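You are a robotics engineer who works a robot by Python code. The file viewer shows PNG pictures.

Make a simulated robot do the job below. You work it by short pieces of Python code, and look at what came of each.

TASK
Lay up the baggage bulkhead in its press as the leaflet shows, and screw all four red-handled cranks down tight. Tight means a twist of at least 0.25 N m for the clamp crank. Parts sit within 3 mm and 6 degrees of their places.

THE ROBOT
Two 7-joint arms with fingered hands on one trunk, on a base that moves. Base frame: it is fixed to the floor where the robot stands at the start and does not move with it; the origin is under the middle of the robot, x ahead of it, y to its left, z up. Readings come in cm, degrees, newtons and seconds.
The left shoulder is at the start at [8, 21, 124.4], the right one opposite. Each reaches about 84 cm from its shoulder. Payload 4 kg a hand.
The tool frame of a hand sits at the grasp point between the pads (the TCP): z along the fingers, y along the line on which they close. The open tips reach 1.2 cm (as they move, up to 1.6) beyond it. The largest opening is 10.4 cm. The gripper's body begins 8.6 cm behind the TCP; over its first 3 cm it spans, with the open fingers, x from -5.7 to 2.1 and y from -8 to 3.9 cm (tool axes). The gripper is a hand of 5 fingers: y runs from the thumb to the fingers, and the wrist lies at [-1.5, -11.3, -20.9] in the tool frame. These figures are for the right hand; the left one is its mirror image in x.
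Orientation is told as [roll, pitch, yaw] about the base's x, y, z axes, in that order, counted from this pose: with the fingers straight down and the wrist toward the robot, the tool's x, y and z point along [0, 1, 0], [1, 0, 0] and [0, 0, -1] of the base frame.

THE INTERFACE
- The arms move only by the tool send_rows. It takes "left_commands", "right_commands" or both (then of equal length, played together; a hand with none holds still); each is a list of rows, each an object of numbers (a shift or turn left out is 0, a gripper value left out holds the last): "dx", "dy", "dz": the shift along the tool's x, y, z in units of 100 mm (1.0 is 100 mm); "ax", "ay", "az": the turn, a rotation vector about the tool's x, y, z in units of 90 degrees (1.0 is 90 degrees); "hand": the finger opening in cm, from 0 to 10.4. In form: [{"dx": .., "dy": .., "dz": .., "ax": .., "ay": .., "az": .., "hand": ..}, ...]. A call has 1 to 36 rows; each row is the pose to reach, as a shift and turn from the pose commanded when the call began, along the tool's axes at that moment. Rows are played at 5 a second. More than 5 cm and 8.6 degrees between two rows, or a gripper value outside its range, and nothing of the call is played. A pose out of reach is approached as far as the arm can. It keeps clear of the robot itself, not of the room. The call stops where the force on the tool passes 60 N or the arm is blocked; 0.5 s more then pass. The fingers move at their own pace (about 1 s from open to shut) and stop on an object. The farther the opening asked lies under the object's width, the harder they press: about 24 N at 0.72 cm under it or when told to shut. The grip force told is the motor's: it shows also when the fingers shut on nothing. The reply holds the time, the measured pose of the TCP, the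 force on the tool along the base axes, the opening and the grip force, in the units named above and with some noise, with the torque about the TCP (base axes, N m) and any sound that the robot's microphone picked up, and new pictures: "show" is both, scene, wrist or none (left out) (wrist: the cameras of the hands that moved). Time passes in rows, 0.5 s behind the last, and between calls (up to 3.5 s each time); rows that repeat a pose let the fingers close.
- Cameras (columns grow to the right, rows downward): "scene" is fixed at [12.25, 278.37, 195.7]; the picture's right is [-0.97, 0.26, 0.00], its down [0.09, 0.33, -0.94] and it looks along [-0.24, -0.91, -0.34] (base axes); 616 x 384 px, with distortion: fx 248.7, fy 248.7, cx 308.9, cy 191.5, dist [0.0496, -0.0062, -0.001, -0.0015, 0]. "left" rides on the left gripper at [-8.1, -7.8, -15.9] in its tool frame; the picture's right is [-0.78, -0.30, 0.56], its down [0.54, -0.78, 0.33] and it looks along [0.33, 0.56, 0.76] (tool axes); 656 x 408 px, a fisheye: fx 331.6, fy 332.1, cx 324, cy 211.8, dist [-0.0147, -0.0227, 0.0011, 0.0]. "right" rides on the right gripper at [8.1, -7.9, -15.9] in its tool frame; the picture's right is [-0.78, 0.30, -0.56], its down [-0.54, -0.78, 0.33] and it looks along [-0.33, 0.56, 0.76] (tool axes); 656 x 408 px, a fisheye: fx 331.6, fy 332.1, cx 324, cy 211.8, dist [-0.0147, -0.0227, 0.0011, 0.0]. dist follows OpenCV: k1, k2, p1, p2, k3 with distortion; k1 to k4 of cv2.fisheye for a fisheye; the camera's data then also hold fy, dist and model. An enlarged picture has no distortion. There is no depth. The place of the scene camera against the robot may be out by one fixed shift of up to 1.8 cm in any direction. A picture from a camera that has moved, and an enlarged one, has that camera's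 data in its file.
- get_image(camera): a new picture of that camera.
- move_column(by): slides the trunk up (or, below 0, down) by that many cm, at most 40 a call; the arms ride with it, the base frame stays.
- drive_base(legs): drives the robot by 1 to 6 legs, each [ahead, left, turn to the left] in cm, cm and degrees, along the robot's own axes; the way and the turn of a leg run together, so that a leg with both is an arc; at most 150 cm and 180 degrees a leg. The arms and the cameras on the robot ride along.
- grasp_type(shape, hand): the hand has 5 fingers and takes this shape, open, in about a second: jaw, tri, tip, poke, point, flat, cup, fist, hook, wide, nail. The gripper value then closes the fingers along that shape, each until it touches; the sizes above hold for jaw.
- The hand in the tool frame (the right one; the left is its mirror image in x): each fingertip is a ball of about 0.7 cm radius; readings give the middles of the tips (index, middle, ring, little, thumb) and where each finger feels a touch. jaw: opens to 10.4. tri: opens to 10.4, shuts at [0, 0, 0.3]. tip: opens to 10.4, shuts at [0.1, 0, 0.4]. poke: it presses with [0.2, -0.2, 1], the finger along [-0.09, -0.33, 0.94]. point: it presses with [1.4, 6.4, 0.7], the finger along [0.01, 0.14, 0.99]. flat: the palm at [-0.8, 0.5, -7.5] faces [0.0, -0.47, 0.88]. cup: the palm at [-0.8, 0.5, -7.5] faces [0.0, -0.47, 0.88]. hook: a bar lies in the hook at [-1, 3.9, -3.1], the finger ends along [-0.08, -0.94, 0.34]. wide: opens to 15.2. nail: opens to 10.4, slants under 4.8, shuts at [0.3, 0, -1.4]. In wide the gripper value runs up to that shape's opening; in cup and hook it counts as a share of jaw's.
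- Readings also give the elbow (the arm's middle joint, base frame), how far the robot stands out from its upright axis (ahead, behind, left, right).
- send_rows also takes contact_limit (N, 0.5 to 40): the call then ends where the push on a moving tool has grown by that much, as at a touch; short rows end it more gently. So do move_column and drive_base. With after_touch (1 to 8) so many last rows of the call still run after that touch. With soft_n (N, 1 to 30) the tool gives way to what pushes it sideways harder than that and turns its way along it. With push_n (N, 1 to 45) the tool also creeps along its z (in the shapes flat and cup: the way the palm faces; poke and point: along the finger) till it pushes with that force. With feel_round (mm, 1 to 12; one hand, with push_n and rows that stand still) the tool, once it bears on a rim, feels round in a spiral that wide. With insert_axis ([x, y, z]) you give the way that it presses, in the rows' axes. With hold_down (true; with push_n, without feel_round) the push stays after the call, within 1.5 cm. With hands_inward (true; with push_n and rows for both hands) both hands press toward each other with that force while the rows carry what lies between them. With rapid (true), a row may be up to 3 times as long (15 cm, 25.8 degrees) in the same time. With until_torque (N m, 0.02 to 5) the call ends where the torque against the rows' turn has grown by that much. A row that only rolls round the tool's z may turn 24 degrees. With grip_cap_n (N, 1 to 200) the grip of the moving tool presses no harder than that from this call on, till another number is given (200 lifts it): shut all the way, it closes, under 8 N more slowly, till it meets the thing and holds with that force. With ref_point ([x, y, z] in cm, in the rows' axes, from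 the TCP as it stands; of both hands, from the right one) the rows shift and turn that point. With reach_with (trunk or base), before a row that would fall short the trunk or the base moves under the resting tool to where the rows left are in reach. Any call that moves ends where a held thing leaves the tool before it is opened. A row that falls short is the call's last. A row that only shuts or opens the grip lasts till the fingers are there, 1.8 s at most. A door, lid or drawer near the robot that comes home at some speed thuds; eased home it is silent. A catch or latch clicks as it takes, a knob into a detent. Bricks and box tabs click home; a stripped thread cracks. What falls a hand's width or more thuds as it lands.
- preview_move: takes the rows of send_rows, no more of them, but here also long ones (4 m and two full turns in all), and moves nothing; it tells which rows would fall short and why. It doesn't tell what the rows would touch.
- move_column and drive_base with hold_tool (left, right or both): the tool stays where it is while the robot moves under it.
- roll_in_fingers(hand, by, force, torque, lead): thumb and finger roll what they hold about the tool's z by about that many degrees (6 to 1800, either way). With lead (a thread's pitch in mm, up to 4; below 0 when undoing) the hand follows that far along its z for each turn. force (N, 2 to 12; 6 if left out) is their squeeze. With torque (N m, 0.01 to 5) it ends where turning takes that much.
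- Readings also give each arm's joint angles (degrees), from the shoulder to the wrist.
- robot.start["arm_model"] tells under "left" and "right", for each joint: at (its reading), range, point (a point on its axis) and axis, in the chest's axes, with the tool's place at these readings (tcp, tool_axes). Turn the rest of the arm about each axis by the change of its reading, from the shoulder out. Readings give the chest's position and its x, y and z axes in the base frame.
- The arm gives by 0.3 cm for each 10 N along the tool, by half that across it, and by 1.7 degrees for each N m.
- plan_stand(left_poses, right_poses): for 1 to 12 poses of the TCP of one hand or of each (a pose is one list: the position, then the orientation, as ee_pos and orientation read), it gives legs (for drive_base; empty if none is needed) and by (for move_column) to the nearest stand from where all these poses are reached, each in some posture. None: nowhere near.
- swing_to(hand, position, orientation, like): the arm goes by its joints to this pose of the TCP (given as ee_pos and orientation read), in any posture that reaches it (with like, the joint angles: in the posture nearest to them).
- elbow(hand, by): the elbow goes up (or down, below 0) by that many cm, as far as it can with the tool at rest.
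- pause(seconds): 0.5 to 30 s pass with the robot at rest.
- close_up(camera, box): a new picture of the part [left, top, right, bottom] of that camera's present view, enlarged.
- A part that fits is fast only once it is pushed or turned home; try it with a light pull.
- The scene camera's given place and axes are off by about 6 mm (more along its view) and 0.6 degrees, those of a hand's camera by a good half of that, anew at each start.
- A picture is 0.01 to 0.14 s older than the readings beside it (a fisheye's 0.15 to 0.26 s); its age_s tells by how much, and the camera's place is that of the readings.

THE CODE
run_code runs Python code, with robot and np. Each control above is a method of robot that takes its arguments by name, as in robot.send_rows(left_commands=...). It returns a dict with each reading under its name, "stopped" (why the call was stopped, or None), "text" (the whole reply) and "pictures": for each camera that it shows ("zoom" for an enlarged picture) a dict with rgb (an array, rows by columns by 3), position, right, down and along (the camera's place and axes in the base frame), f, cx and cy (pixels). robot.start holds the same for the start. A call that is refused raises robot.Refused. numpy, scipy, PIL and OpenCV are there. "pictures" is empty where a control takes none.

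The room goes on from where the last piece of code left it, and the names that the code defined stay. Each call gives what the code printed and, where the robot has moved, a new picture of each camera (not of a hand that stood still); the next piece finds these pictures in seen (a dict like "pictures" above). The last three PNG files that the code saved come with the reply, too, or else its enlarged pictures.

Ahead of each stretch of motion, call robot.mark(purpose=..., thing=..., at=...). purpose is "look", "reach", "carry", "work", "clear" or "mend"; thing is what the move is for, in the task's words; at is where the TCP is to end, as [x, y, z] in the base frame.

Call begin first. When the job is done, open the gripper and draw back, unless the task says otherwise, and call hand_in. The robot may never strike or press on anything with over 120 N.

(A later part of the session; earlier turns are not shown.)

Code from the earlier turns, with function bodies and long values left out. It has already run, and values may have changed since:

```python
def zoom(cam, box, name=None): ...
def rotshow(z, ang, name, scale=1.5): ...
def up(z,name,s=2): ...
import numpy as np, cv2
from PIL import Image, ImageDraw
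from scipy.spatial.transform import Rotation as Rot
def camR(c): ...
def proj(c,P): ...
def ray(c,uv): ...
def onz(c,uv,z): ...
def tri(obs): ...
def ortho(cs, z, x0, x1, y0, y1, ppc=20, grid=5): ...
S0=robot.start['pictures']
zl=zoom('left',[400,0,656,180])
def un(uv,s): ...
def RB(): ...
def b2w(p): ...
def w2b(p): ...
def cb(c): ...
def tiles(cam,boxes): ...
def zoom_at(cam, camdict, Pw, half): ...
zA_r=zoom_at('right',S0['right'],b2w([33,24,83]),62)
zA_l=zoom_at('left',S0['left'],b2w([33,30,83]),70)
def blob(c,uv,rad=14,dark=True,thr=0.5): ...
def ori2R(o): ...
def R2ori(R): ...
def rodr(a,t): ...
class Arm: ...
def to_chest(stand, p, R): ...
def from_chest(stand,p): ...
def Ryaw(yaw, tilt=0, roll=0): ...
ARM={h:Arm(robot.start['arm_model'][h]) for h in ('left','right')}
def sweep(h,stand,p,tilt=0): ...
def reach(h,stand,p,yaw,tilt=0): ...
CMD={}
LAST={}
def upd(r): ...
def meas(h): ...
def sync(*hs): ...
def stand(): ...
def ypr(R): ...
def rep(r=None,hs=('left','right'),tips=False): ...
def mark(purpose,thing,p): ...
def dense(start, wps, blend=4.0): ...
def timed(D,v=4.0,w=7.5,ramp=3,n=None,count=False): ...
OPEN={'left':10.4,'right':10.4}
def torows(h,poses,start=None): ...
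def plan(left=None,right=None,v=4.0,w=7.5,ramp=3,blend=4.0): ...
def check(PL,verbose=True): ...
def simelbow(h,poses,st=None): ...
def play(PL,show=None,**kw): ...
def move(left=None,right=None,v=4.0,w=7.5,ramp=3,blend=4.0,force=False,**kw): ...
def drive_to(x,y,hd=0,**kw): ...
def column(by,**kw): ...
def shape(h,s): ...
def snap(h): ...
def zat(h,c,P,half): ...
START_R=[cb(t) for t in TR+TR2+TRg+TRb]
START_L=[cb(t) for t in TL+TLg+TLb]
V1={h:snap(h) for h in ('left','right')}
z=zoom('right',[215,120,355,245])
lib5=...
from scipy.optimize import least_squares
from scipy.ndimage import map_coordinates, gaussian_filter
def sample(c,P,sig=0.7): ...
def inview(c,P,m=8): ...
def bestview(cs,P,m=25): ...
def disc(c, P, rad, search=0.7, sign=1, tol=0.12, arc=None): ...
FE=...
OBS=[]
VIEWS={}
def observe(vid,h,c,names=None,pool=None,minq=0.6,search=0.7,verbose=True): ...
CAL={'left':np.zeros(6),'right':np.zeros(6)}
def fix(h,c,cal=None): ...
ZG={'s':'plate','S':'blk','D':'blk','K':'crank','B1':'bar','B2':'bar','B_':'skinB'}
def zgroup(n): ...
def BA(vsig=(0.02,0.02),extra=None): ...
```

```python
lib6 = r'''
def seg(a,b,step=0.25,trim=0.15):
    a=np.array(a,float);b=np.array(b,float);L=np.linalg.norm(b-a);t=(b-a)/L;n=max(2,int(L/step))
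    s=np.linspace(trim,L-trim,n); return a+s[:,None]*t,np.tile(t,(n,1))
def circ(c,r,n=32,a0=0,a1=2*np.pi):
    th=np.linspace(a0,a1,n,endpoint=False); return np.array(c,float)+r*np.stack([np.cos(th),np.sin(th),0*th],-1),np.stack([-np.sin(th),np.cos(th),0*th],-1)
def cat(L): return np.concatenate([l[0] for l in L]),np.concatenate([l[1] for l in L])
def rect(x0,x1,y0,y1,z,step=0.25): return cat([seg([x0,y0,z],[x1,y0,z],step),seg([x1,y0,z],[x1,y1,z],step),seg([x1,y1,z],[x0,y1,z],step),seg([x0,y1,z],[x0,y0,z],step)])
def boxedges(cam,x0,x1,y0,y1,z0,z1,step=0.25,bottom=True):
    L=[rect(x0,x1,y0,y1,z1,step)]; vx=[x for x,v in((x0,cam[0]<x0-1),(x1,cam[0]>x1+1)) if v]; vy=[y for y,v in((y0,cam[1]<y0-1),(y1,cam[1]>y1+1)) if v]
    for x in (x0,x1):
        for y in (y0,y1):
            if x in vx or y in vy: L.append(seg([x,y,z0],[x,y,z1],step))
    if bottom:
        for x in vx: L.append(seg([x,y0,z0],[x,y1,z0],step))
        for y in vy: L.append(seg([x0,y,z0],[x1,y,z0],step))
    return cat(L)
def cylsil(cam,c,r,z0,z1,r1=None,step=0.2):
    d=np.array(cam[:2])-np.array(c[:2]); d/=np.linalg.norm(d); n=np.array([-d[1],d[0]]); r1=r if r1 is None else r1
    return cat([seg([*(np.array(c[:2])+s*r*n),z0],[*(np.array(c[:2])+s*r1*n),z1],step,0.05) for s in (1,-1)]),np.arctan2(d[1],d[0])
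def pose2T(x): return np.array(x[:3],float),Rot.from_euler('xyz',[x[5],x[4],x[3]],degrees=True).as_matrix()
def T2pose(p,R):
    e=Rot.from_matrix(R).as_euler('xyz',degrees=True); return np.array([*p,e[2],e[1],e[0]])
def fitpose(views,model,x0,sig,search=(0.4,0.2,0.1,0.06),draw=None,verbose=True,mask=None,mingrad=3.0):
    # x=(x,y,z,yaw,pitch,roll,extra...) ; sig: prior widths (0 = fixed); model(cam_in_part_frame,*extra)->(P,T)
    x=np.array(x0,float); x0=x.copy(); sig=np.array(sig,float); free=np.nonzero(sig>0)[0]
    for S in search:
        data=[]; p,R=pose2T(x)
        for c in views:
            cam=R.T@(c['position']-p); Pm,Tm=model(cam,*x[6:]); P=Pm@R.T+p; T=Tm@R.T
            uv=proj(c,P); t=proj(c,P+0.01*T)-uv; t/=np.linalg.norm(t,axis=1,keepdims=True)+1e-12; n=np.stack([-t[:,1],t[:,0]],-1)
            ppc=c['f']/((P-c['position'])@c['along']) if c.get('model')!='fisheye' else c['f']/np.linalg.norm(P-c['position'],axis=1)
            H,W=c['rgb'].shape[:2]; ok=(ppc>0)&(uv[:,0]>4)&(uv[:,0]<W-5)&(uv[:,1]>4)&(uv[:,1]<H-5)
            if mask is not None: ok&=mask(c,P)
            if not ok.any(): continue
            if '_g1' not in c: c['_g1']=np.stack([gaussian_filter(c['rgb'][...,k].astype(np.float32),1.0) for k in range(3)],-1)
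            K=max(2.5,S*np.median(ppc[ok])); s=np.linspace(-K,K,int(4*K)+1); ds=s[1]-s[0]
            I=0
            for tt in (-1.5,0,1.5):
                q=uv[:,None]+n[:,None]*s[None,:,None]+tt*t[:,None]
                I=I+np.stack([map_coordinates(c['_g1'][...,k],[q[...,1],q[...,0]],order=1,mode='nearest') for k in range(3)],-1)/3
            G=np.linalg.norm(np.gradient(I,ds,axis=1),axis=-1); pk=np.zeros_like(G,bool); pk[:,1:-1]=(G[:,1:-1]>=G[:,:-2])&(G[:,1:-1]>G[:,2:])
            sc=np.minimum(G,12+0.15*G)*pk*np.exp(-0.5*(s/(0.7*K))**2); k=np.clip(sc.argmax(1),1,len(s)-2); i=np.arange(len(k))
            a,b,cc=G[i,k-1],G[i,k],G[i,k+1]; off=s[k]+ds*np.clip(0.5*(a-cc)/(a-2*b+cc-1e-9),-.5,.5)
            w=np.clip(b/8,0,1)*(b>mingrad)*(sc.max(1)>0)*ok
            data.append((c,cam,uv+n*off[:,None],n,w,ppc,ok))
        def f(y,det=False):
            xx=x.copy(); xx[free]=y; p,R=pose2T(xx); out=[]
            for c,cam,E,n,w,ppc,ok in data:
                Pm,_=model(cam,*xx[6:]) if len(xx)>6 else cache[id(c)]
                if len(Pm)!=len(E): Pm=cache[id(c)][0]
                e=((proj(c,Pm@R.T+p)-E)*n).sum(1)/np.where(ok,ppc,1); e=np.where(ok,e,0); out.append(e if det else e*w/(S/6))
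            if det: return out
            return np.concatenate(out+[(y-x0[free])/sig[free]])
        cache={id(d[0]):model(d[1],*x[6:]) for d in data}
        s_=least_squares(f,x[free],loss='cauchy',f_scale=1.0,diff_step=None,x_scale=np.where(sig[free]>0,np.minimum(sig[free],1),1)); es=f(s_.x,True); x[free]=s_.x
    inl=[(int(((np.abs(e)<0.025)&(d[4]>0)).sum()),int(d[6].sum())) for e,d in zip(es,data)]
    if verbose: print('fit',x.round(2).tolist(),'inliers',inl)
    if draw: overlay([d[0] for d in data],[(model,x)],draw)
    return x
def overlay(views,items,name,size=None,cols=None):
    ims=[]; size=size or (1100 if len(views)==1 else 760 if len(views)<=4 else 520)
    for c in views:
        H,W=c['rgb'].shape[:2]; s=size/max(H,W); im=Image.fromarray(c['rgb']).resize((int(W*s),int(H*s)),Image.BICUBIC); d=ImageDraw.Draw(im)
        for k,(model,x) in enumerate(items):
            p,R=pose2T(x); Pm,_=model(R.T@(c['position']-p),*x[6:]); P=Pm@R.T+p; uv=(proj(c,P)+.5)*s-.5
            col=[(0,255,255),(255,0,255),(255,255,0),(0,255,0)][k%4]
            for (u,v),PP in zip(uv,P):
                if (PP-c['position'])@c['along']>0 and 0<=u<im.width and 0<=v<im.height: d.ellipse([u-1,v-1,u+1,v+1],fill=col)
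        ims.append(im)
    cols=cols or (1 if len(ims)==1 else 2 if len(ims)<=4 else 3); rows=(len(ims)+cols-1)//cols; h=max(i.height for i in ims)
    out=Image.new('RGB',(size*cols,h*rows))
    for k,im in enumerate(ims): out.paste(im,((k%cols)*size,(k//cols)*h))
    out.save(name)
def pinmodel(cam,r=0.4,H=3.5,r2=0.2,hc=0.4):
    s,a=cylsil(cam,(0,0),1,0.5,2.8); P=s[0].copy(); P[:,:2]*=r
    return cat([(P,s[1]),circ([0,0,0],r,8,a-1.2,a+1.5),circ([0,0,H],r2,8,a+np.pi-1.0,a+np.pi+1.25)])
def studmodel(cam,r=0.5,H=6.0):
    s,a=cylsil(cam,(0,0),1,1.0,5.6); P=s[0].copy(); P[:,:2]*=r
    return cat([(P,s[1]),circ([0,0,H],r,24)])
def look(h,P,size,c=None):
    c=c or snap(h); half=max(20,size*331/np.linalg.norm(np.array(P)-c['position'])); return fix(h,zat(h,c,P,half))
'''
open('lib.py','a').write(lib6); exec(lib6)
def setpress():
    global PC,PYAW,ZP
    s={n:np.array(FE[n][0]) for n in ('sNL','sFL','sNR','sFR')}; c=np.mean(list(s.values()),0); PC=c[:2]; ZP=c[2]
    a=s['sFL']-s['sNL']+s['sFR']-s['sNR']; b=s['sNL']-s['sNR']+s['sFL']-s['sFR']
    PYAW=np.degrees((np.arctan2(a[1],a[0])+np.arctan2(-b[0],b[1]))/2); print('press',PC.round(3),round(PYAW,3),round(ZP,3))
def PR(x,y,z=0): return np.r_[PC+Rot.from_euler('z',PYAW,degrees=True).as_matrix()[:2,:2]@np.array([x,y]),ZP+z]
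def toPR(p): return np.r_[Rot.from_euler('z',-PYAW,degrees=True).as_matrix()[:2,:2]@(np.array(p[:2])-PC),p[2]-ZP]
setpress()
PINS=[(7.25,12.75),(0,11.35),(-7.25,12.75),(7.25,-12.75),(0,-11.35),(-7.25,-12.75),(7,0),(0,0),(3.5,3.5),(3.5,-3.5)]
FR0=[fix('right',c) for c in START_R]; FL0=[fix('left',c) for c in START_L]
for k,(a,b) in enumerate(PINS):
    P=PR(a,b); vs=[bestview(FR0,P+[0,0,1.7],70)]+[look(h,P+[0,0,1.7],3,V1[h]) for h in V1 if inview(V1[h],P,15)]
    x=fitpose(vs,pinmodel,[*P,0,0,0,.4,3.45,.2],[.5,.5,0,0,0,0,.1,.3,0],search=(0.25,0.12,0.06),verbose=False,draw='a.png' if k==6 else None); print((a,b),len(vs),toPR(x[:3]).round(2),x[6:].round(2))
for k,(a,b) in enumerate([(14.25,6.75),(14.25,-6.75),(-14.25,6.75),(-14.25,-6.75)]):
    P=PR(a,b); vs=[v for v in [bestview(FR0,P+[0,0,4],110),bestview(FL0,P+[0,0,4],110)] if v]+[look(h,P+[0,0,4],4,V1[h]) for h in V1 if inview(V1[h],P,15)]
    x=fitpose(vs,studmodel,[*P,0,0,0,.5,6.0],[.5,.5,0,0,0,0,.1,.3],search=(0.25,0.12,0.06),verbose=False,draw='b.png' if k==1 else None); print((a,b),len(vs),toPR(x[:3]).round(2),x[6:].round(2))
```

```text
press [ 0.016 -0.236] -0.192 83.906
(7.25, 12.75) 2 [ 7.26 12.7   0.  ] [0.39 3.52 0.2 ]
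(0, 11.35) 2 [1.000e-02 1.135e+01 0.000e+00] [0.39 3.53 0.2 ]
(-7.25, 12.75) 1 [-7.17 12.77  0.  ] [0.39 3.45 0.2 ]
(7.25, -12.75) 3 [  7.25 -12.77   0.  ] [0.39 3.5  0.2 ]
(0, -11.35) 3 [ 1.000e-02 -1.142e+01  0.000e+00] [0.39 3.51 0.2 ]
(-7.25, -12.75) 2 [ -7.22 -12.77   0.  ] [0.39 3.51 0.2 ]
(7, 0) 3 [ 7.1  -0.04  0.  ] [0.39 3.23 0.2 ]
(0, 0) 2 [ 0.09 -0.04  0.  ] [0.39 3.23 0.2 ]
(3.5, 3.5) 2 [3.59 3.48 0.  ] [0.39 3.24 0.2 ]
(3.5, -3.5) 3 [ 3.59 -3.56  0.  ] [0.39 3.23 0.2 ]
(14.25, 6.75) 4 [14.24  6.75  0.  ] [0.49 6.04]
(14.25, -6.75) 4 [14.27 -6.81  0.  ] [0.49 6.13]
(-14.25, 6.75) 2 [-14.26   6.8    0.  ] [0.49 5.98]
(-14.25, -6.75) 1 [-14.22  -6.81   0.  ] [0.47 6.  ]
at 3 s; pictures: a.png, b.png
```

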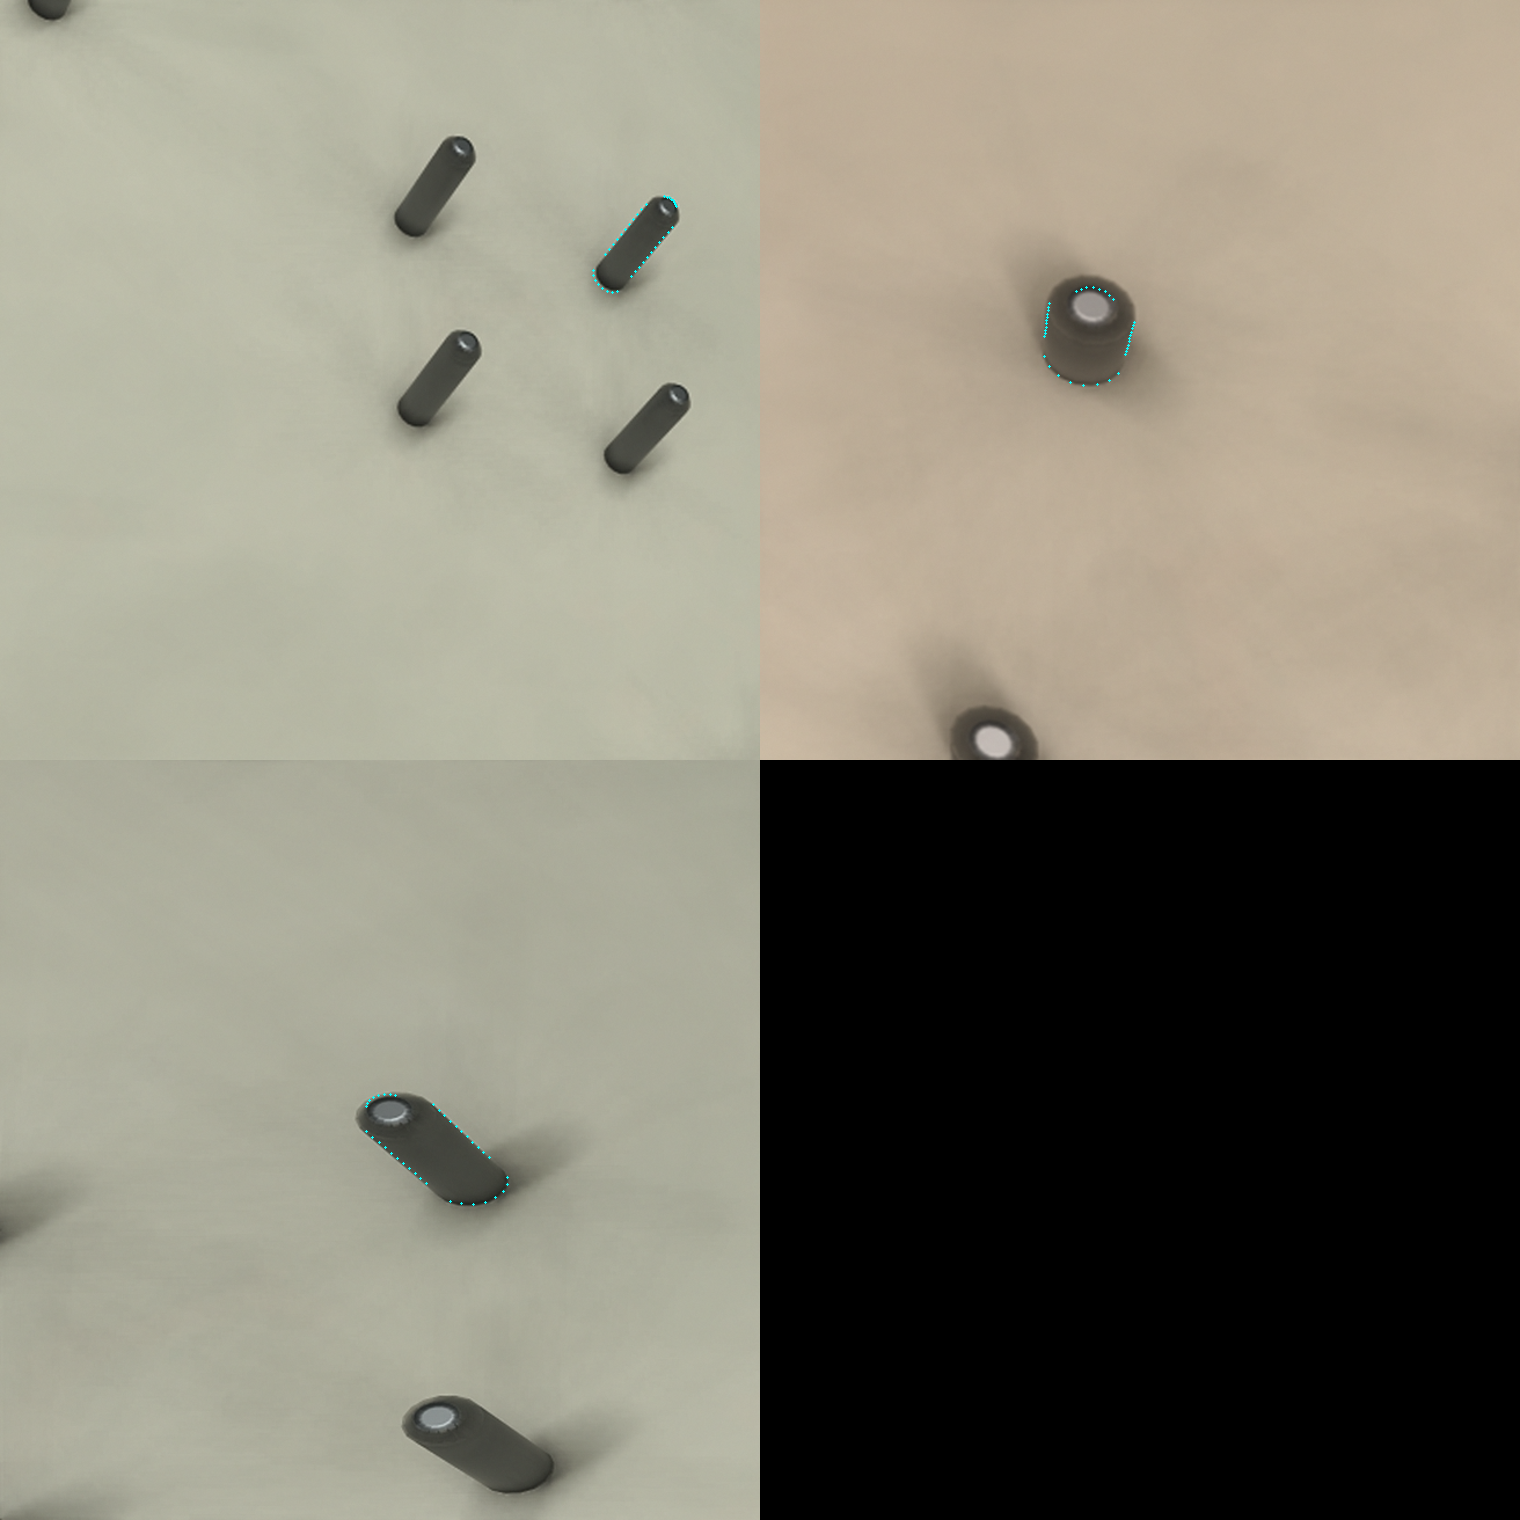

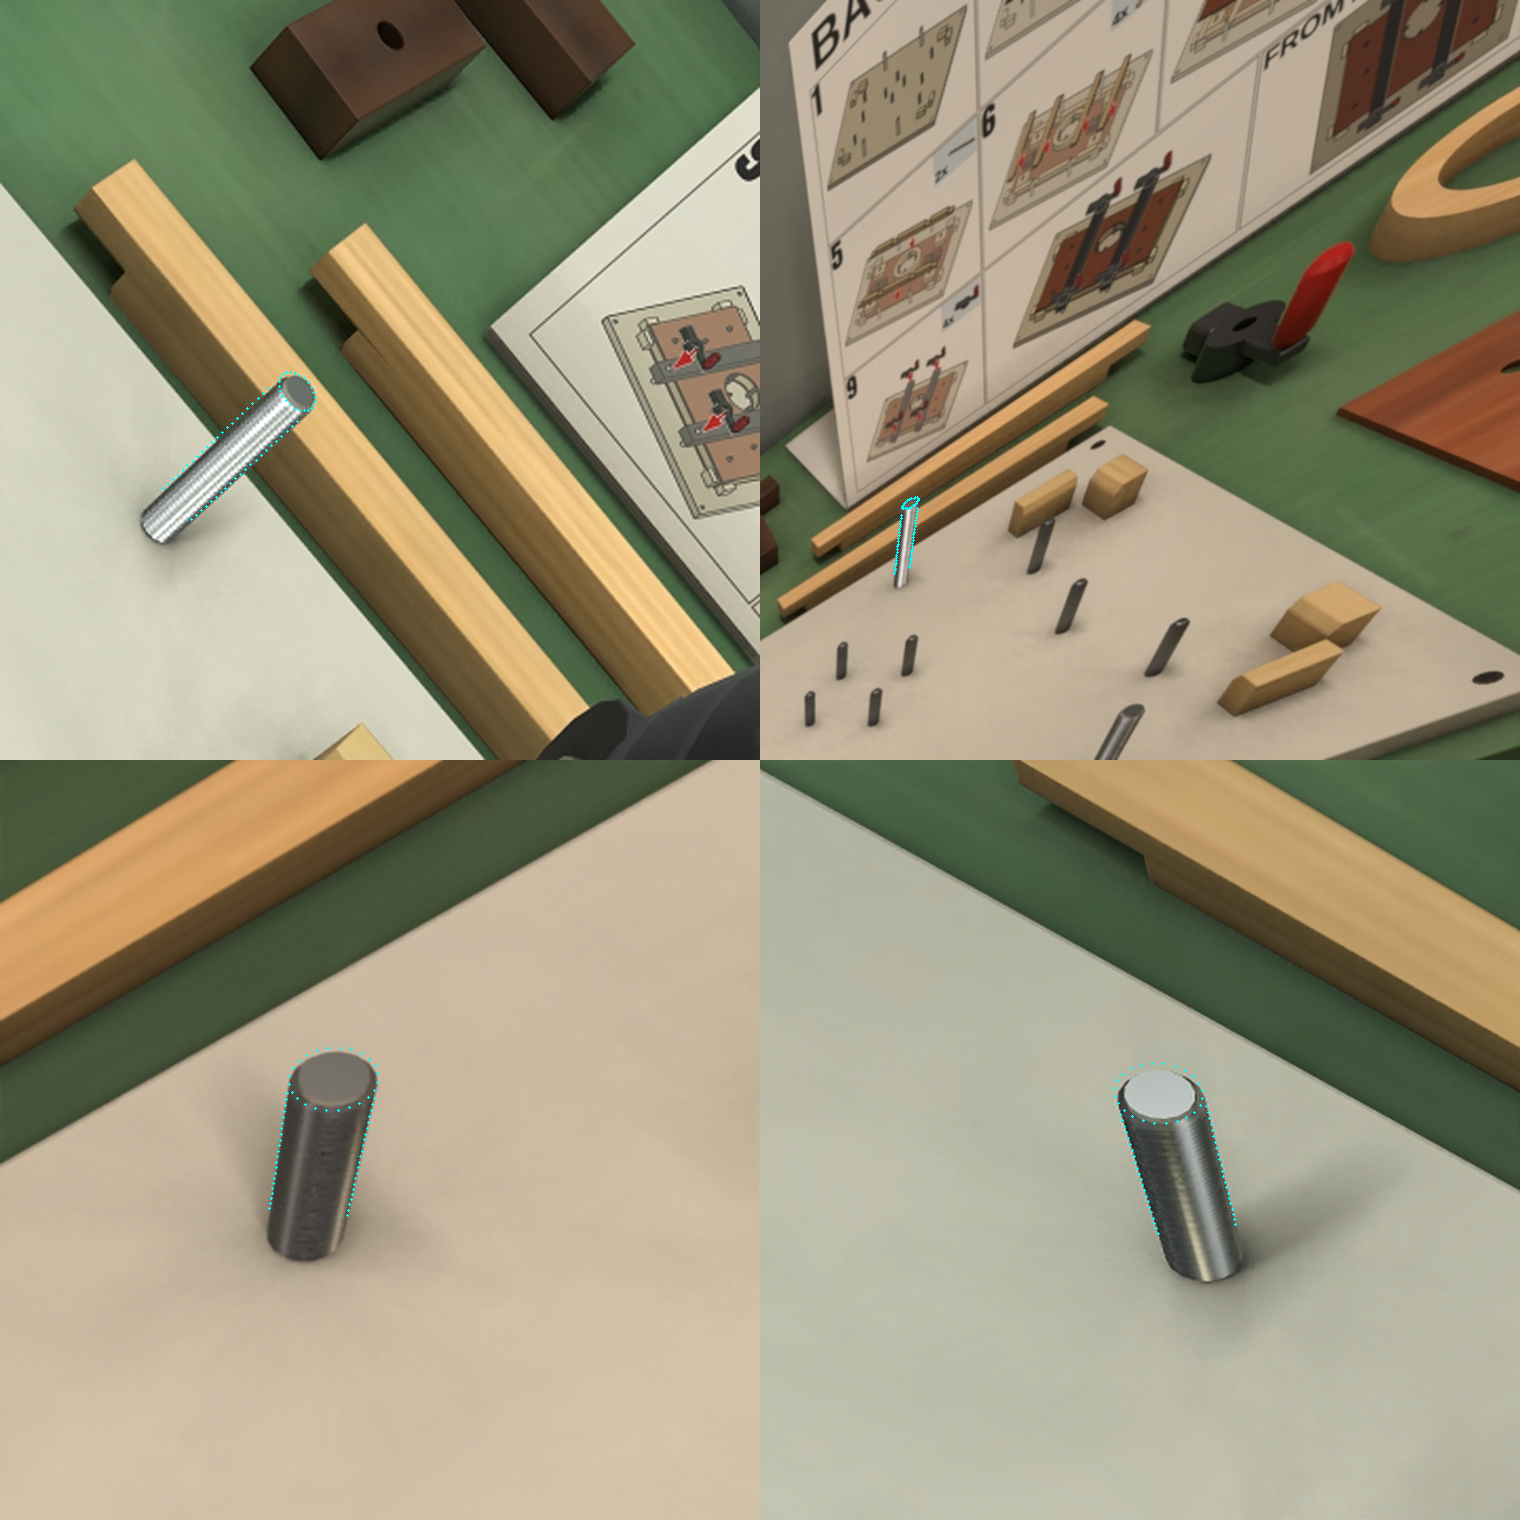

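```python
def skinmodel(cam,a=11.5,b=17.0,rh=3.95,xh=3.6,t=0.3):
    L=[rect(-1,1,-1,1,0,2/60)]; P=L[0][0].copy(); P[:,0]=np.where(np.abs(P[:,0])>0.999,np.sign(P[:,0])*a,P[:,0]*11.5/0.87); P[:,1]=np.where(np.abs(P[:,1])>0.999,np.sign(P[:,1])*b,P[:,1]*17/0.86)
    L=[(P,L[0][1]),circ([xh,0,0],rh,60)]+[circ([x,y,0],0.48,16) for x,y in [(7.25,12.75),(0,11.4),(-7.25,12.75),(7.25,-12.75),(0,-11.4),(-7.25,-12.75)]]
    return cat(L)
vs=[look('left',[33,18,83],16,V1['left']),look('right',[33,18,83],12,V1['right']),fix('right',cb(zA_r)),fix('left',cb(zA_l))]
xA=fitpose(vs,skinmodel,[33.65,23.55,83.25,-2.9,0,2.4,11.5,17,3.95,3.6],[.5,.5,.5,2,2,2,.3,.3,.3,.3],search=(0.25,0.12,0.06),draw='a.png')
mark('reach','lower skin',[-12.4,-47.8,83])
shape('right','nail'); shape('left','tri')
```

```text
fit [33.62, 23.5, 83.27, -2.9, 0.01, 2.19, 11.46, 16.97, 3.97, 3.6] inliers [(224, 333), (117, 371), (118, 324), (87, 246)]
t 4.3 stand [-4.4640e+01 -3.1700e+00 -1.0000e-01  1.2433e+02]
right p [  7.81 -30.5  117.14] ypr [-0.1 -0.1  0.1] | meas-cmd [-0.03  0.01  0.2 ] [-0.  -0.1 -0. ]
    F [-1.2  0.7  0.3] T [ 0.01 -0.02 -0.03] open 9.83 grip 0.1 nail elbow [-15. -41. 112.] q [  35.   68.  -28.   98.   39. -116.   17.]
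    tips [[0.0, 5.8, 0.14], [-0.86, -0.31, -4.49], [-2.43, -0.79, -5.2], [-3.8, -0.93, -5.6], [-0.02, -5.97, 0.12]]
t 5.2 stand [-4.4640e+01 -3.1700e+00 -1.0000e-01  1.2433e+02]
left p [  9.7   13.07 111.11] ypr [-0.2 -0.1  0.1] | meas-cmd [-0.09  0.13  0.1 ] [-0.  -0.1 -0. ]
    F [ 0.2  0.7 -0.2] T [ 0.01 -0.02  0.  ] open 10.21 grip 0.0 tri elbow [-14.  16. 105.] q [  -4.   53.   -1.  100.   -2. -115.    3.]
    tips [[-0.85, 5.77, 0.27], [0.86, 5.94, 0.41], [2.62, -0.69, -5.16], [3.66, -0.87, -5.8], [0.04, -5.87, 0.15]]
at 5 s; pictures: scene, right, a.png
```

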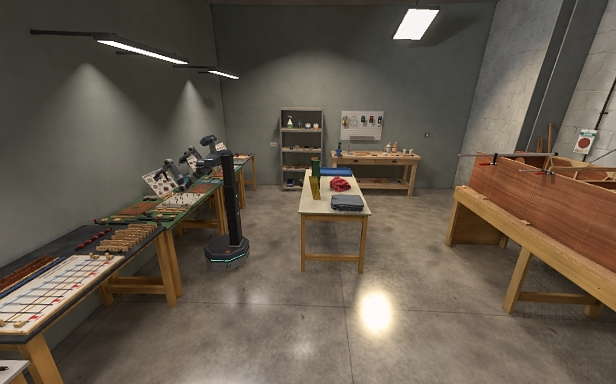

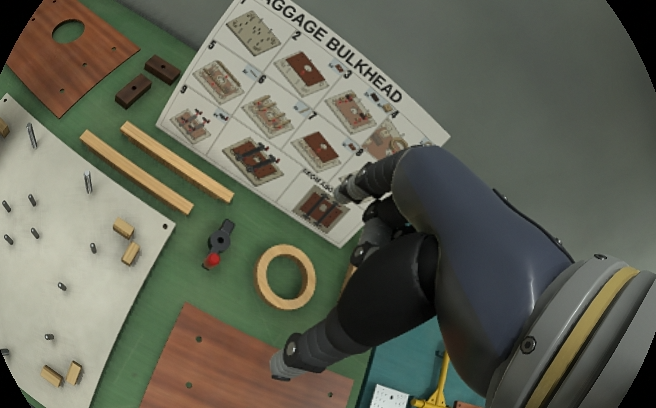

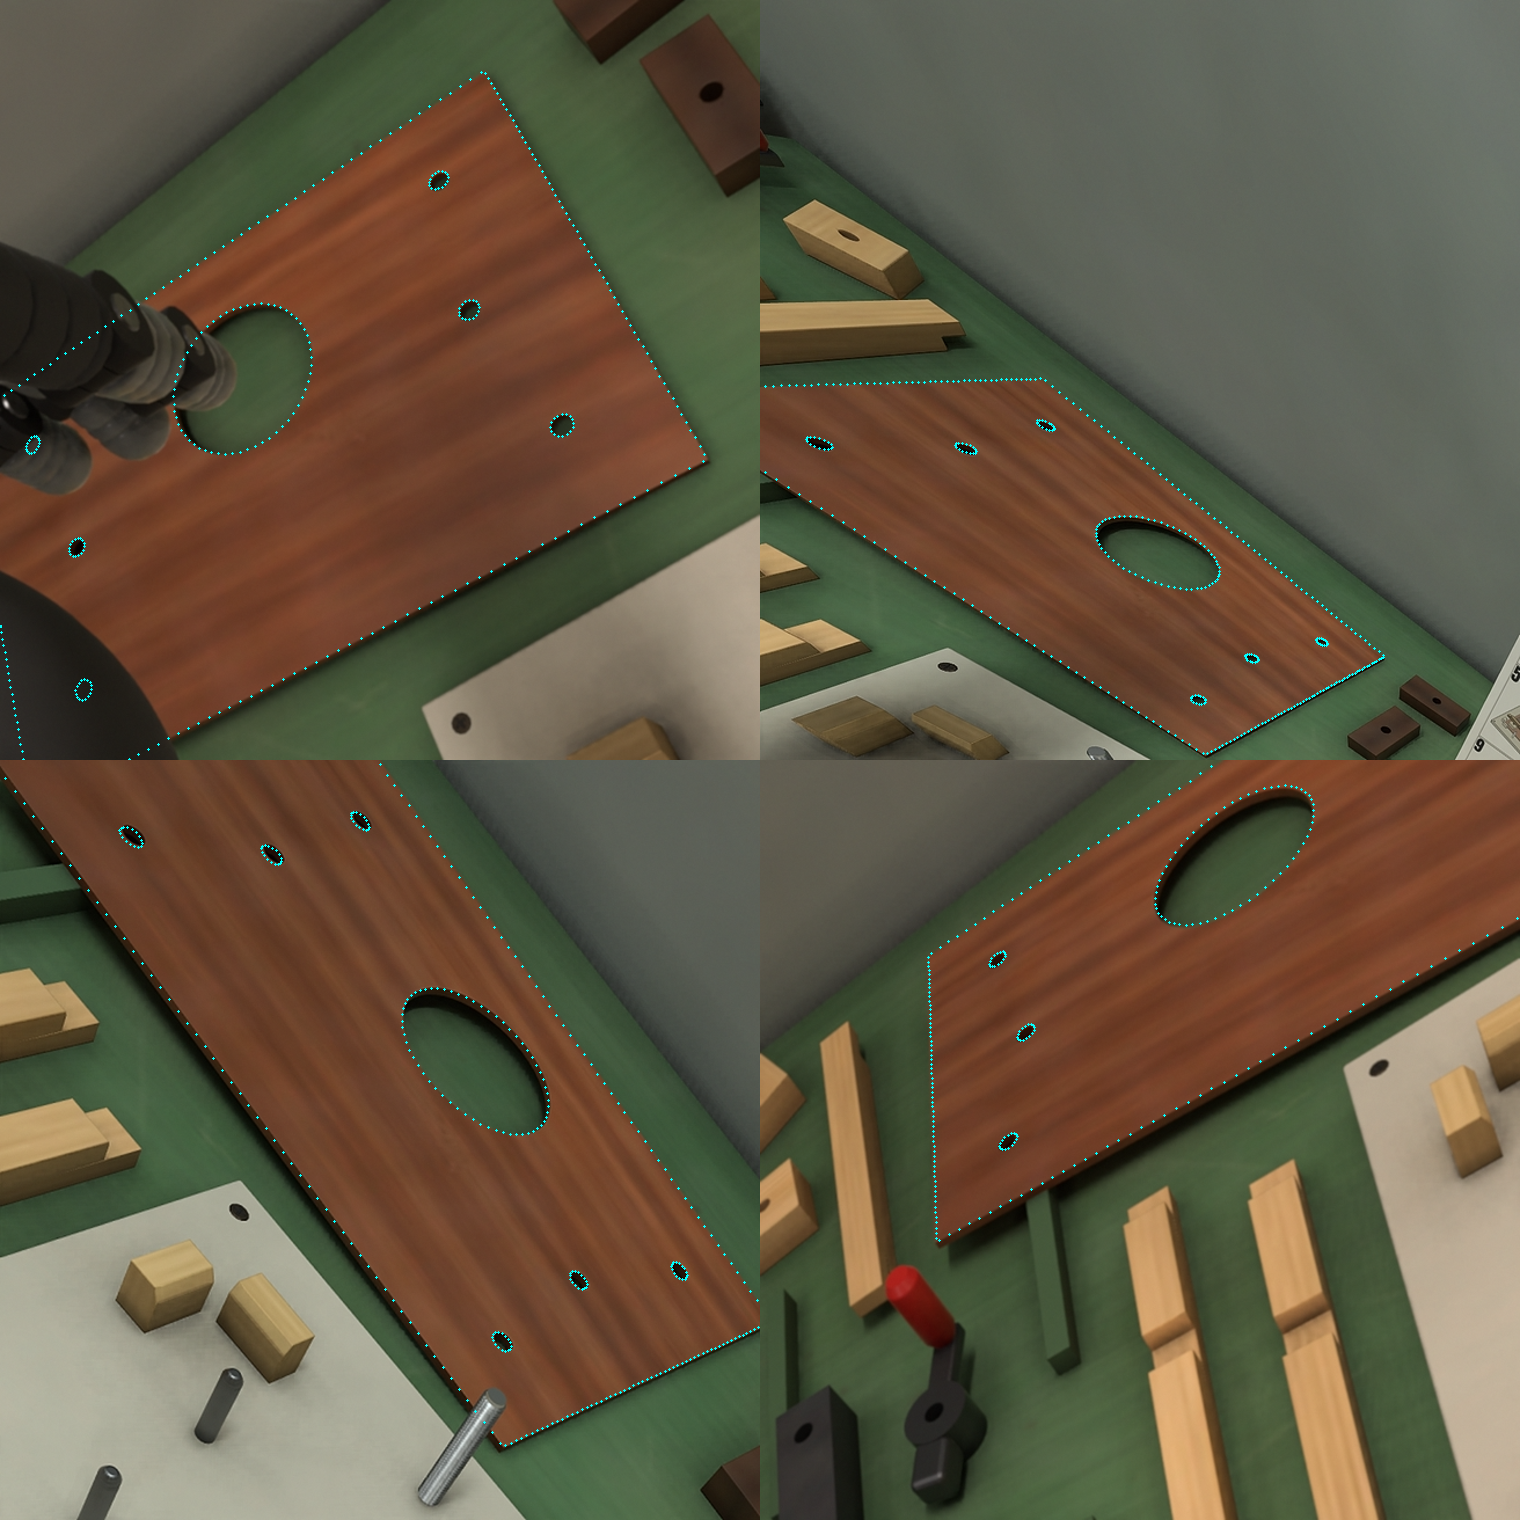

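```python
def Rz(a): return Rot.from_euler('z',a,degrees=True).as_matrix()
def sqmodel(cam,a=2.15,b=2.15,H=1.8):
    s=boxedges(cam,-2.15,2.15,-2.15,2.15,-1.8,0); return cat([(s[0]*[a/2.15,b/2.15,H/1.8],s[1]),circ([0,0,0],0.47,20)])
for n,y in (('S1',3),('S2',-15),('S3',6),('S4',27)):
    P=FE[n][0]; vs=[v for v in (bestview(FR0,P,60),bestview(FL0,P,60)) if v]
    x=fitpose(vs,sqmodel,[*P,y,0,0,2.15,2.15,1.8],[.3,.3,0,5,0,0,.2,.2,.2],search=(0.3,0.15,0.07),draw='a.png' if n=='S2' else None)
xB=np.array([-3.14,-45.68,82.36,179.6,0,0])
GS=np.array([9.35,2.2,0]); GYAW=13.5
pB=xB[:3]+Rz(xB[3])@GS; yB=xB[3]+GYAW-360; print(pB,yB)
sync()
PL=plan(right=[([3,-42,108],Ryaw(-60),8),([-8,-47,99],Ryaw(-130),6),([pB[0],pB[1],89],Ryaw(yB),4.8)],
        left=[([5,30,107],Ryaw(-50),8),([1.14,41.5,98],Ryaw(-105),6.0)],blend=20)
print(len(PL['right']),check(PL))
for h in PL: print(simelbow(h,PL[h])[::3].round(1))
```

```text
fit [-12.49, 42.7, 83.98, 5.08, 0.0, 0.0, 2.21, 2.21, 1.9] inliers [(138, 143), (32, 143)]
fit [1.23, 41.55, 83.98, -16.34, 0.0, 0.0, 2.21, 2.21, 1.9] inliers [(135, 143), (27, 143)]
fit [34.73, 51.83, 83.98, 7.07, 0.0, 0.0, 2.24, 2.2, 1.77] inliers [(133, 143)]
fit [45.76, 52.85, 83.98, 26.65, 0.0, 0.0, 2.25, 2.2, 1.78] inliers [(117, 143)]
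[-12.50513092 -47.8146716   82.36      ] -166.9
PREVIEW: right hand would fall short: row 23, 24, 25 (row 23: joint 6, 7 at its end (1 is at the shoulder); short by 1.6 cm and 6.0 degrees; another posture of the arm reaches the last pose; with reach_with the robot looks for a place from which the rows are in reach)
left fingertips at the last pose, as now bent (base frame): [[91.8, 13.8, 97.6], [93.3, 12.7, 97.5], [98.2, 17.4, 103.2], [99.3, 17.0, 103.6], [98.8, 23.2, 97.7]]
right fingertips at the last pose, as now bent (base frame): [[50.4, -62.6, 88.8], [56.6, -62.1, 93.7], [57.2, -60.6, 94.5], [57.2, -59.5, 95.2], [62.2, -63.5, 88.7]]
25 False
[[-1.410e+01  1.640e+01  1.046e+02  1.000e-01  0.000e+00]
 [-1.500e+01  2.100e+01  1.037e+02  1.000e-01  0.000e+00]
 [-1.660e+01  2.610e+01  1.035e+02  2.000e-01  0.000e+00]
 [-1.850e+01  3.060e+01  1.040e+02  4.000e-01  0.000e+00]
 [-2.050e+01  3.450e+01  1.052e+02  5.000e-01  0.000e+00]
 [-2.230e+01  3.780e+01  1.071e+02  6.000e-01  0.000e+00]
 [-2.340e+01  4.050e+01  1.097e+02  6.000e-01  0.000e+00]
 [-2.350e+01  4.250e+01  1.131e+02  4.000e-01  0.000e+00]
 [-2.300e+01  4.320e+01  1.155e+02  5.000e-01  0.000e+00]]
[[-15.6 -41.4 111.7   0.4   0. ]
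 [-18.8 -44.2 111.1   0.4   0. ]
 [-22.4 -47.9 112.9   0.5   0. ]
 [-25.1 -51.  117.8   0.7   0. ]
 [-26.1 -52.2 122.6   0.9   0. ]
 [-26.3 -52.3 125.    1.    0. ]
 [-26.8 -52.5 125.    2.4   0. ]
 [-28.  -52.7 121.2   0.    0. ]
 [-30.6 -52.  114.9   0.    1.6]]
at 5 s; pictures: scene, a.png
```

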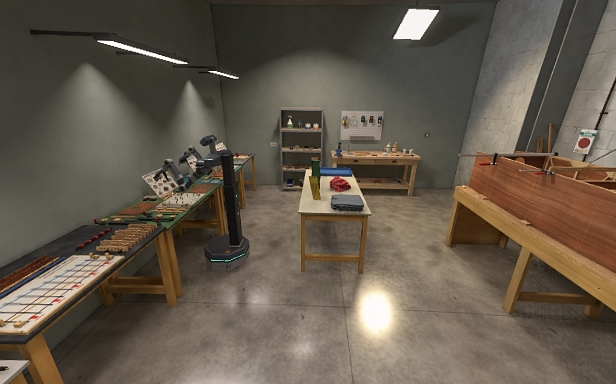

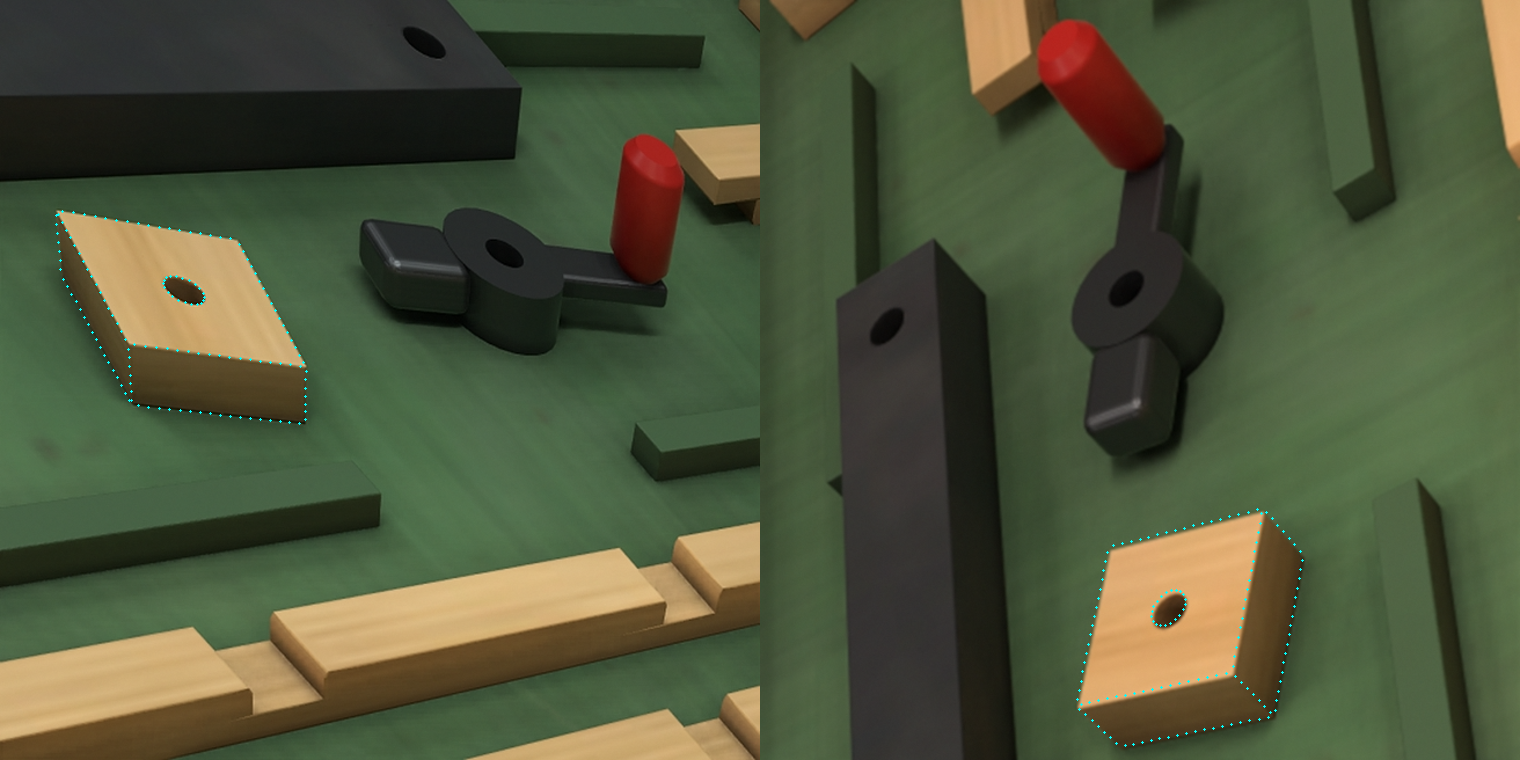

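```python
np.set_printoptions(suppress=True,linewidth=200)
def postures(h,st,p,R,n=60,seed=0):
    A=ARM[h]; rng=np.random.default_rng(seed); pc,Rc=to_chest(st,p,R); out=[]
    for i in range(n):
        q=A.rng[:,0]+rng.random(7)*(A.rng[:,1]-A.rng[:,0]); q,ep,er=A.ik(pc,Rc,q,it=50)
        if ep<0.05 and er<0.2 and all(np.abs(q-o).max()>0.3 for o in out): out.append(q)
    for q in sorted(out,key=lambda q:(np.sign(q[5]),q[2])): print(np.degrees(q).round(),'margin',round(A.margin(q)),'elbow',from_chest(st,A.fk(q,True)[2][3]).round())
    return out
st=stand()
print('pick'); postures('right',st,[pB[0],pB[1],83],Ryaw(yB),120)
print('place'); postures('right',st,PR(9.35,2.2,2),Ryaw(13.5),60);
```

```text
pick
[  -4.   33.   53.   75.  -61. -113.  111.] margin 2 elbow [-21. -22.  99.]
[-14.  51.  86.  75. -87. -94. 105.] margin 21 elbow [-14. -17. 106.]
[ -12.   68.  107.   75. -110.  -78.  108.] margin 37 elbow [-10. -17. 114.]
[   5.   92.  143.   75. -157.  -56.  129.] margin 4 elbow [ -7. -25. 127.]
[  61.   86. -131.   75.  -83.   87.    0.] margin 16 elbow [-23. -51. 123.]
[  72.   64. -102.   75. -115.  110.   -3.] margin 5 elbow [-30. -51. 112.]
[ -3.  33.  52.  75. 120. 113. -69.] margin 2 elbow [-21. -22.  99.]
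[-11.  42.  71.  75. 106. 104. -73.] margin 11 elbow [-18. -18. 102.]
[-14.  61.  97.  75.  81.  85. -74.] margin 30 elbow [-12. -16. 110.]
[ -5.  82. 125.  75.  47.  64. -64.] margin 22 elbow [ -7. -20. 122.]
[  7.  94. 147.  75.  17.  55. -47.] margin 0 elbow [ -7. -27. 128.]
place
[  -7.   96. -140.   75.   57.  -36.  101.] margin 7 elbow [ -7. -22. 129.]
[   2.   85. -122.   75.   48.  -47.   88.] margin 25 elbow [ -7. -27. 123.]
[107. -62. -88.  75. -49. -47. -24.] margin 0 elbow [-31.   2. 110.]
[  9.  58. -86.  75.  26. -64.  61.] margin 51 elbow [-12. -30. 108.]
[  5.  45. -66.  75.  14. -69.  48.] margin 46 elbow [-16. -28. 103.]
[ -2.  37. -48.  75.   5. -70.  38.] margin 45 elbow [-20. -25. 100.]
[-32.  30.   1.  75. -12. -69.  19.] margin 46 elbow [-26. -17.  97.]
[-49.  32.  27.  75. -20. -67.  10.] margin 48 elbow [-28. -13.  98.]
[-65.  40.  56.  75. -31. -62.  -3.] margin 42 elbow [-30.  -7. 101.]
[-73.  65.  96.  75. -51. -44. -27.] margin 34 elbow [-31.   3. 112.]
[-53.  98. 147.  75. -59. -10. -76.] margin 0 elbow [-20.   0. 130.]
[ -11.   98. -147.   75. -120.   32.  -75.] margin 0 elbow [ -8. -20. 130.]
[  -1.   89. -129.   75. -128.   43.  -87.] margin 18 elbow [ -7. -25. 125.]
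[107. -64. -85.  75. 130.  45. 153.] margin 0 elbow [-31.   2. 112.]
[   8.   51.  -76.   75. -160.   67. -126.] margin 4 elbow [-14. -29. 105.]
[ -52.   33.   31.   75.  159.   66. -172.] margin 0 elbow [-28. -12.  98.]
[-73.  55.  83.  75. 136.  52. 162.] margin 10 elbow [-31.  -0. 107.]
[-66.  84. 121.  75. 118.  27. 134.] margin 26 elbow [-26.   4. 122.]
[-53.  98. 147.  75. 121.  10. 104.] margin 0 elbow [-20.   0. 130.]
at 5 s; pictures: none, as the robot has not moved
```

```python
def simq(h,poses,st=None,q=None):
    A=ARM[h]; q=np.radians(LAST[h+'_joint angles']) if q is None else q; q=np.clip(q,A.rng[:,0],A.rng[:,1]); st=st or stand(); out=[]
    for x in poses:
        pc,Rc=to_chest(st,x[0],x[1]); q,ep,er=A.ik(pc,Rc,q,it=12); _,_,P,_=A.fk(q,True); out.append(np.r_[from_chest(st,P[3]),A.margin(q),ep,np.degrees(q)])
    return np.array(out)
def prev(h,poses,show=True):
    idx=sorted(set(np.round(np.linspace(0,len(poses)-1,min(len(poses),36))).astype(int)))
    r=robot.preview_move(**{h+'_commands':torows(h,[poses[i] for i in idx])}); t=[l for l in r['text'].split('\n') if 'fingertips' not in l]
    if show: print(t)
    return 'every row is in reach' in r['text']
def poses(h,wps,start=None,blend=10,**kw):
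    s=start or CMD[h]; return timed(dense((s[0],s[1],OPEN[h]),wps,blend),**kw)
hov=([pB[0],pB[1],89],Ryaw(yB),4.8)
for name,wp in {'a':[([3,-46,97],Ryaw(-15)),([-8,-50,93],Ryaw(-100)),hov],'b':[([0,-55,98],Ryaw(-20)),([-10,-58,93],Ryaw(-100)),hov],'c':[([-8,-48,96],Ryaw(-10)),([-12,-52,92],Ryaw(-100)),hov]}.items():
    P1=poses('right',wp,blend=20); s=simq('right',P1); print(name,len(P1)); print(s[::4].round(0)); print(s[-1].round(0)); prev('right',P1)
```

```text
a 28
[[ -16.  -41.  111.    1.    0.   37.   66.  -28.   98.   38. -114.   16.]
 [ -25.  -41.  102.   13.    0.   52.   46.  -32.  104.   30. -102.    7.]
 [ -31.  -36.   97.   21.    0.   60.   29.  -35.  107.    8.  -94.   16.]
 [ -32.  -34.   96.   15.    0.   58.   23.  -36.  108.  -12. -100.   39.]
 [ -31.  -33.   96.    4.    0.   53.   24.  -34.  104.  -24. -111.   63.]
 [ -26.  -26.   96.    0.    0.   13.   24.   14.   96.  -48. -115.   74.]
 [ -21.  -21.   99.    0.    0.   -6.   35.   48.   86.  -67. -115.   91.]]
[ -18.  -20.  101.    0.    0.   -7.   41.   59.   82.  -73. -115.  101.]
['every row is in reach']
b 28
[[ -16.  -41.  111.    0.    0.   37.   67.  -28.   98.   39. -115.   16.]
 [ -25.  -42.  104.   10.    0.   54.   50.  -29.  102.   33. -105.    4.]
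 [ -31.  -39.   99.   22.    0.   66.   36.  -29.  100.   19.  -93.    4.]
 [ -32.  -36.   97.   22.    0.   66.   29.  -29.  101.   -2.  -93.   26.]
 [ -32.  -35.   97.   12.    0.   60.   27.  -29.   99.  -19. -103.   52.]
 [ -29.  -33.   97.    0.    0.   44.   26.  -15.   93.  -34. -115.   75.]
 [ -21.  -23.   99.    0.    0.   -0.   34.   44.   85.  -64. -115.   89.]]
[ -18.  -20.  101.    0.    0.   -7.   41.   59.   82.  -73. -115.  101.]
['every row is in reach']
c 29
[[ -16.  -41.  111.    0.    0.   37.   66.  -28.   99.   39. -115.   16.]
 [ -27.  -41.  102.    5.    0.   56.   44.  -30.  113.   36. -110.    3.]
 [ -35.  -33.   96.   17.    0.   74.   20.  -31.  117.   20.  -98.   -7.]
 [ -36.  -29.   95.   22.    0.   71.   12.  -32.  118.   -4.  -93.   16.]
 [ -35.  -30.   95.   13.    0.   64.   14.  -34.  113.  -22. -102.   46.]
 [ -32.  -31.   95.    0.    0.   47.   19.  -22.  103.  -34. -115.   72.]
 [ -23.  -23.   98.    0.    0.   -1.   30.   40.   90.  -61. -115.   85.]
 [ -18.  -20.  101.    0.    0.   -7.   41.   59.   82.  -73. -115.  101.]]
[ -18.  -20.  101.    0.    0.   -7.   41.   59.   82.  -73. -115.  101.]
['every row is in reach']
at 5 s; pictures: scene
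```

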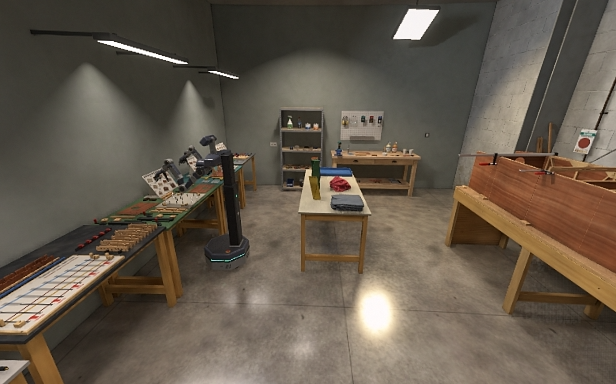

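```python
mark('reach','lower skin',[pB[0],pB[1],89])
wr=[([3,-46,97],Ryaw(-15),9),([-8,-50,93],Ryaw(-100),6.5),hov]
wl=[([5,30,100],Ryaw(-15),9),([1.14,41.5,96],Ryaw(-106.3),6.0)]
PL=plan(right=wr,left=wl,blend=20); print(simq('left',PL['left'])[::4].round(0))
r=move(right=wr,left=wl,blend=20); print(LAST['right_fingertips'],LAST['left_fingertips'])
```

```text
[[ -14.   16.  104.    0.    0.   -4.   52.   -1.   99.   -2. -115.    2.]
 [ -18.   20.  101.    4.    0.    7.   42.    5.  104.    8. -111.  -13.]
 [ -21.   23.   99.    5.    0.   19.   38.   11.   99.   23. -110.  -39.]
 [ -20.   26.  100.    0.    0.   28.   41.   11.   87.   32. -115.  -61.]
 [ -22.   33.  102.    0.    0.   45.   47.  -11.   74.   51. -115.  -73.]
 [ -23.   38.  106.    0.    0.   54.   56.  -30.   60.   66. -115.  -89.]
 [ -23.   41.  111.    0.    0.   57.   66.  -50.   47.   80. -115. -109.]]
  > left joints allow a turn about the tool's z of: [50.0, -190.0]
  > right joints allow a turn about the tool's z of: [90.0, -140.0]
t 12.1 stand [-44.64  -3.17  -0.1  124.34]
left p [ 1.1  41.38 95.97] ypr [-106.4    0.2   -0.1] | meas-cmd [-0.04 -0.12 -0.03] [-0.2  0.2 -0.1]
    F [-0.1  0.2 -0.3] T [ 0.02  0.02 -0.01] open 6.02 grip 0.1 tri elbow [-23.  42. 113.] q [  57.   71.  -59.   41.   86. -116. -120.]
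right p [-12.7  -47.66  88.88] ypr [-166.9   -0.     0.1] | meas-cmd [-0.19  0.16 -0.12] [-0.1 -0.  -0. ]
    F [-0.2  0.3 -0.3] T [ 0.    0.   -0.01] open 4.85 grip 0.1 nail elbow [-19. -20. 101.] q [  -8.   40.   58.   83.  -72. -116.  101.]
[[0.1, 3.06, -1.35], [-0.89, -0.4, -4.71], [-2.47, -0.62, -5.49], [-3.66, -0.77, -6.22], [0.05, -3.2, -1.37]] [[-0.91, 3.78, 0.42], [0.91, 3.7, 0.43], [2.48, -0.69, -5.44], [3.5, -0.77, -6.11], [-0.01, -3.9, 0.27]]
at 12 s; pictures: scene, right, left
```

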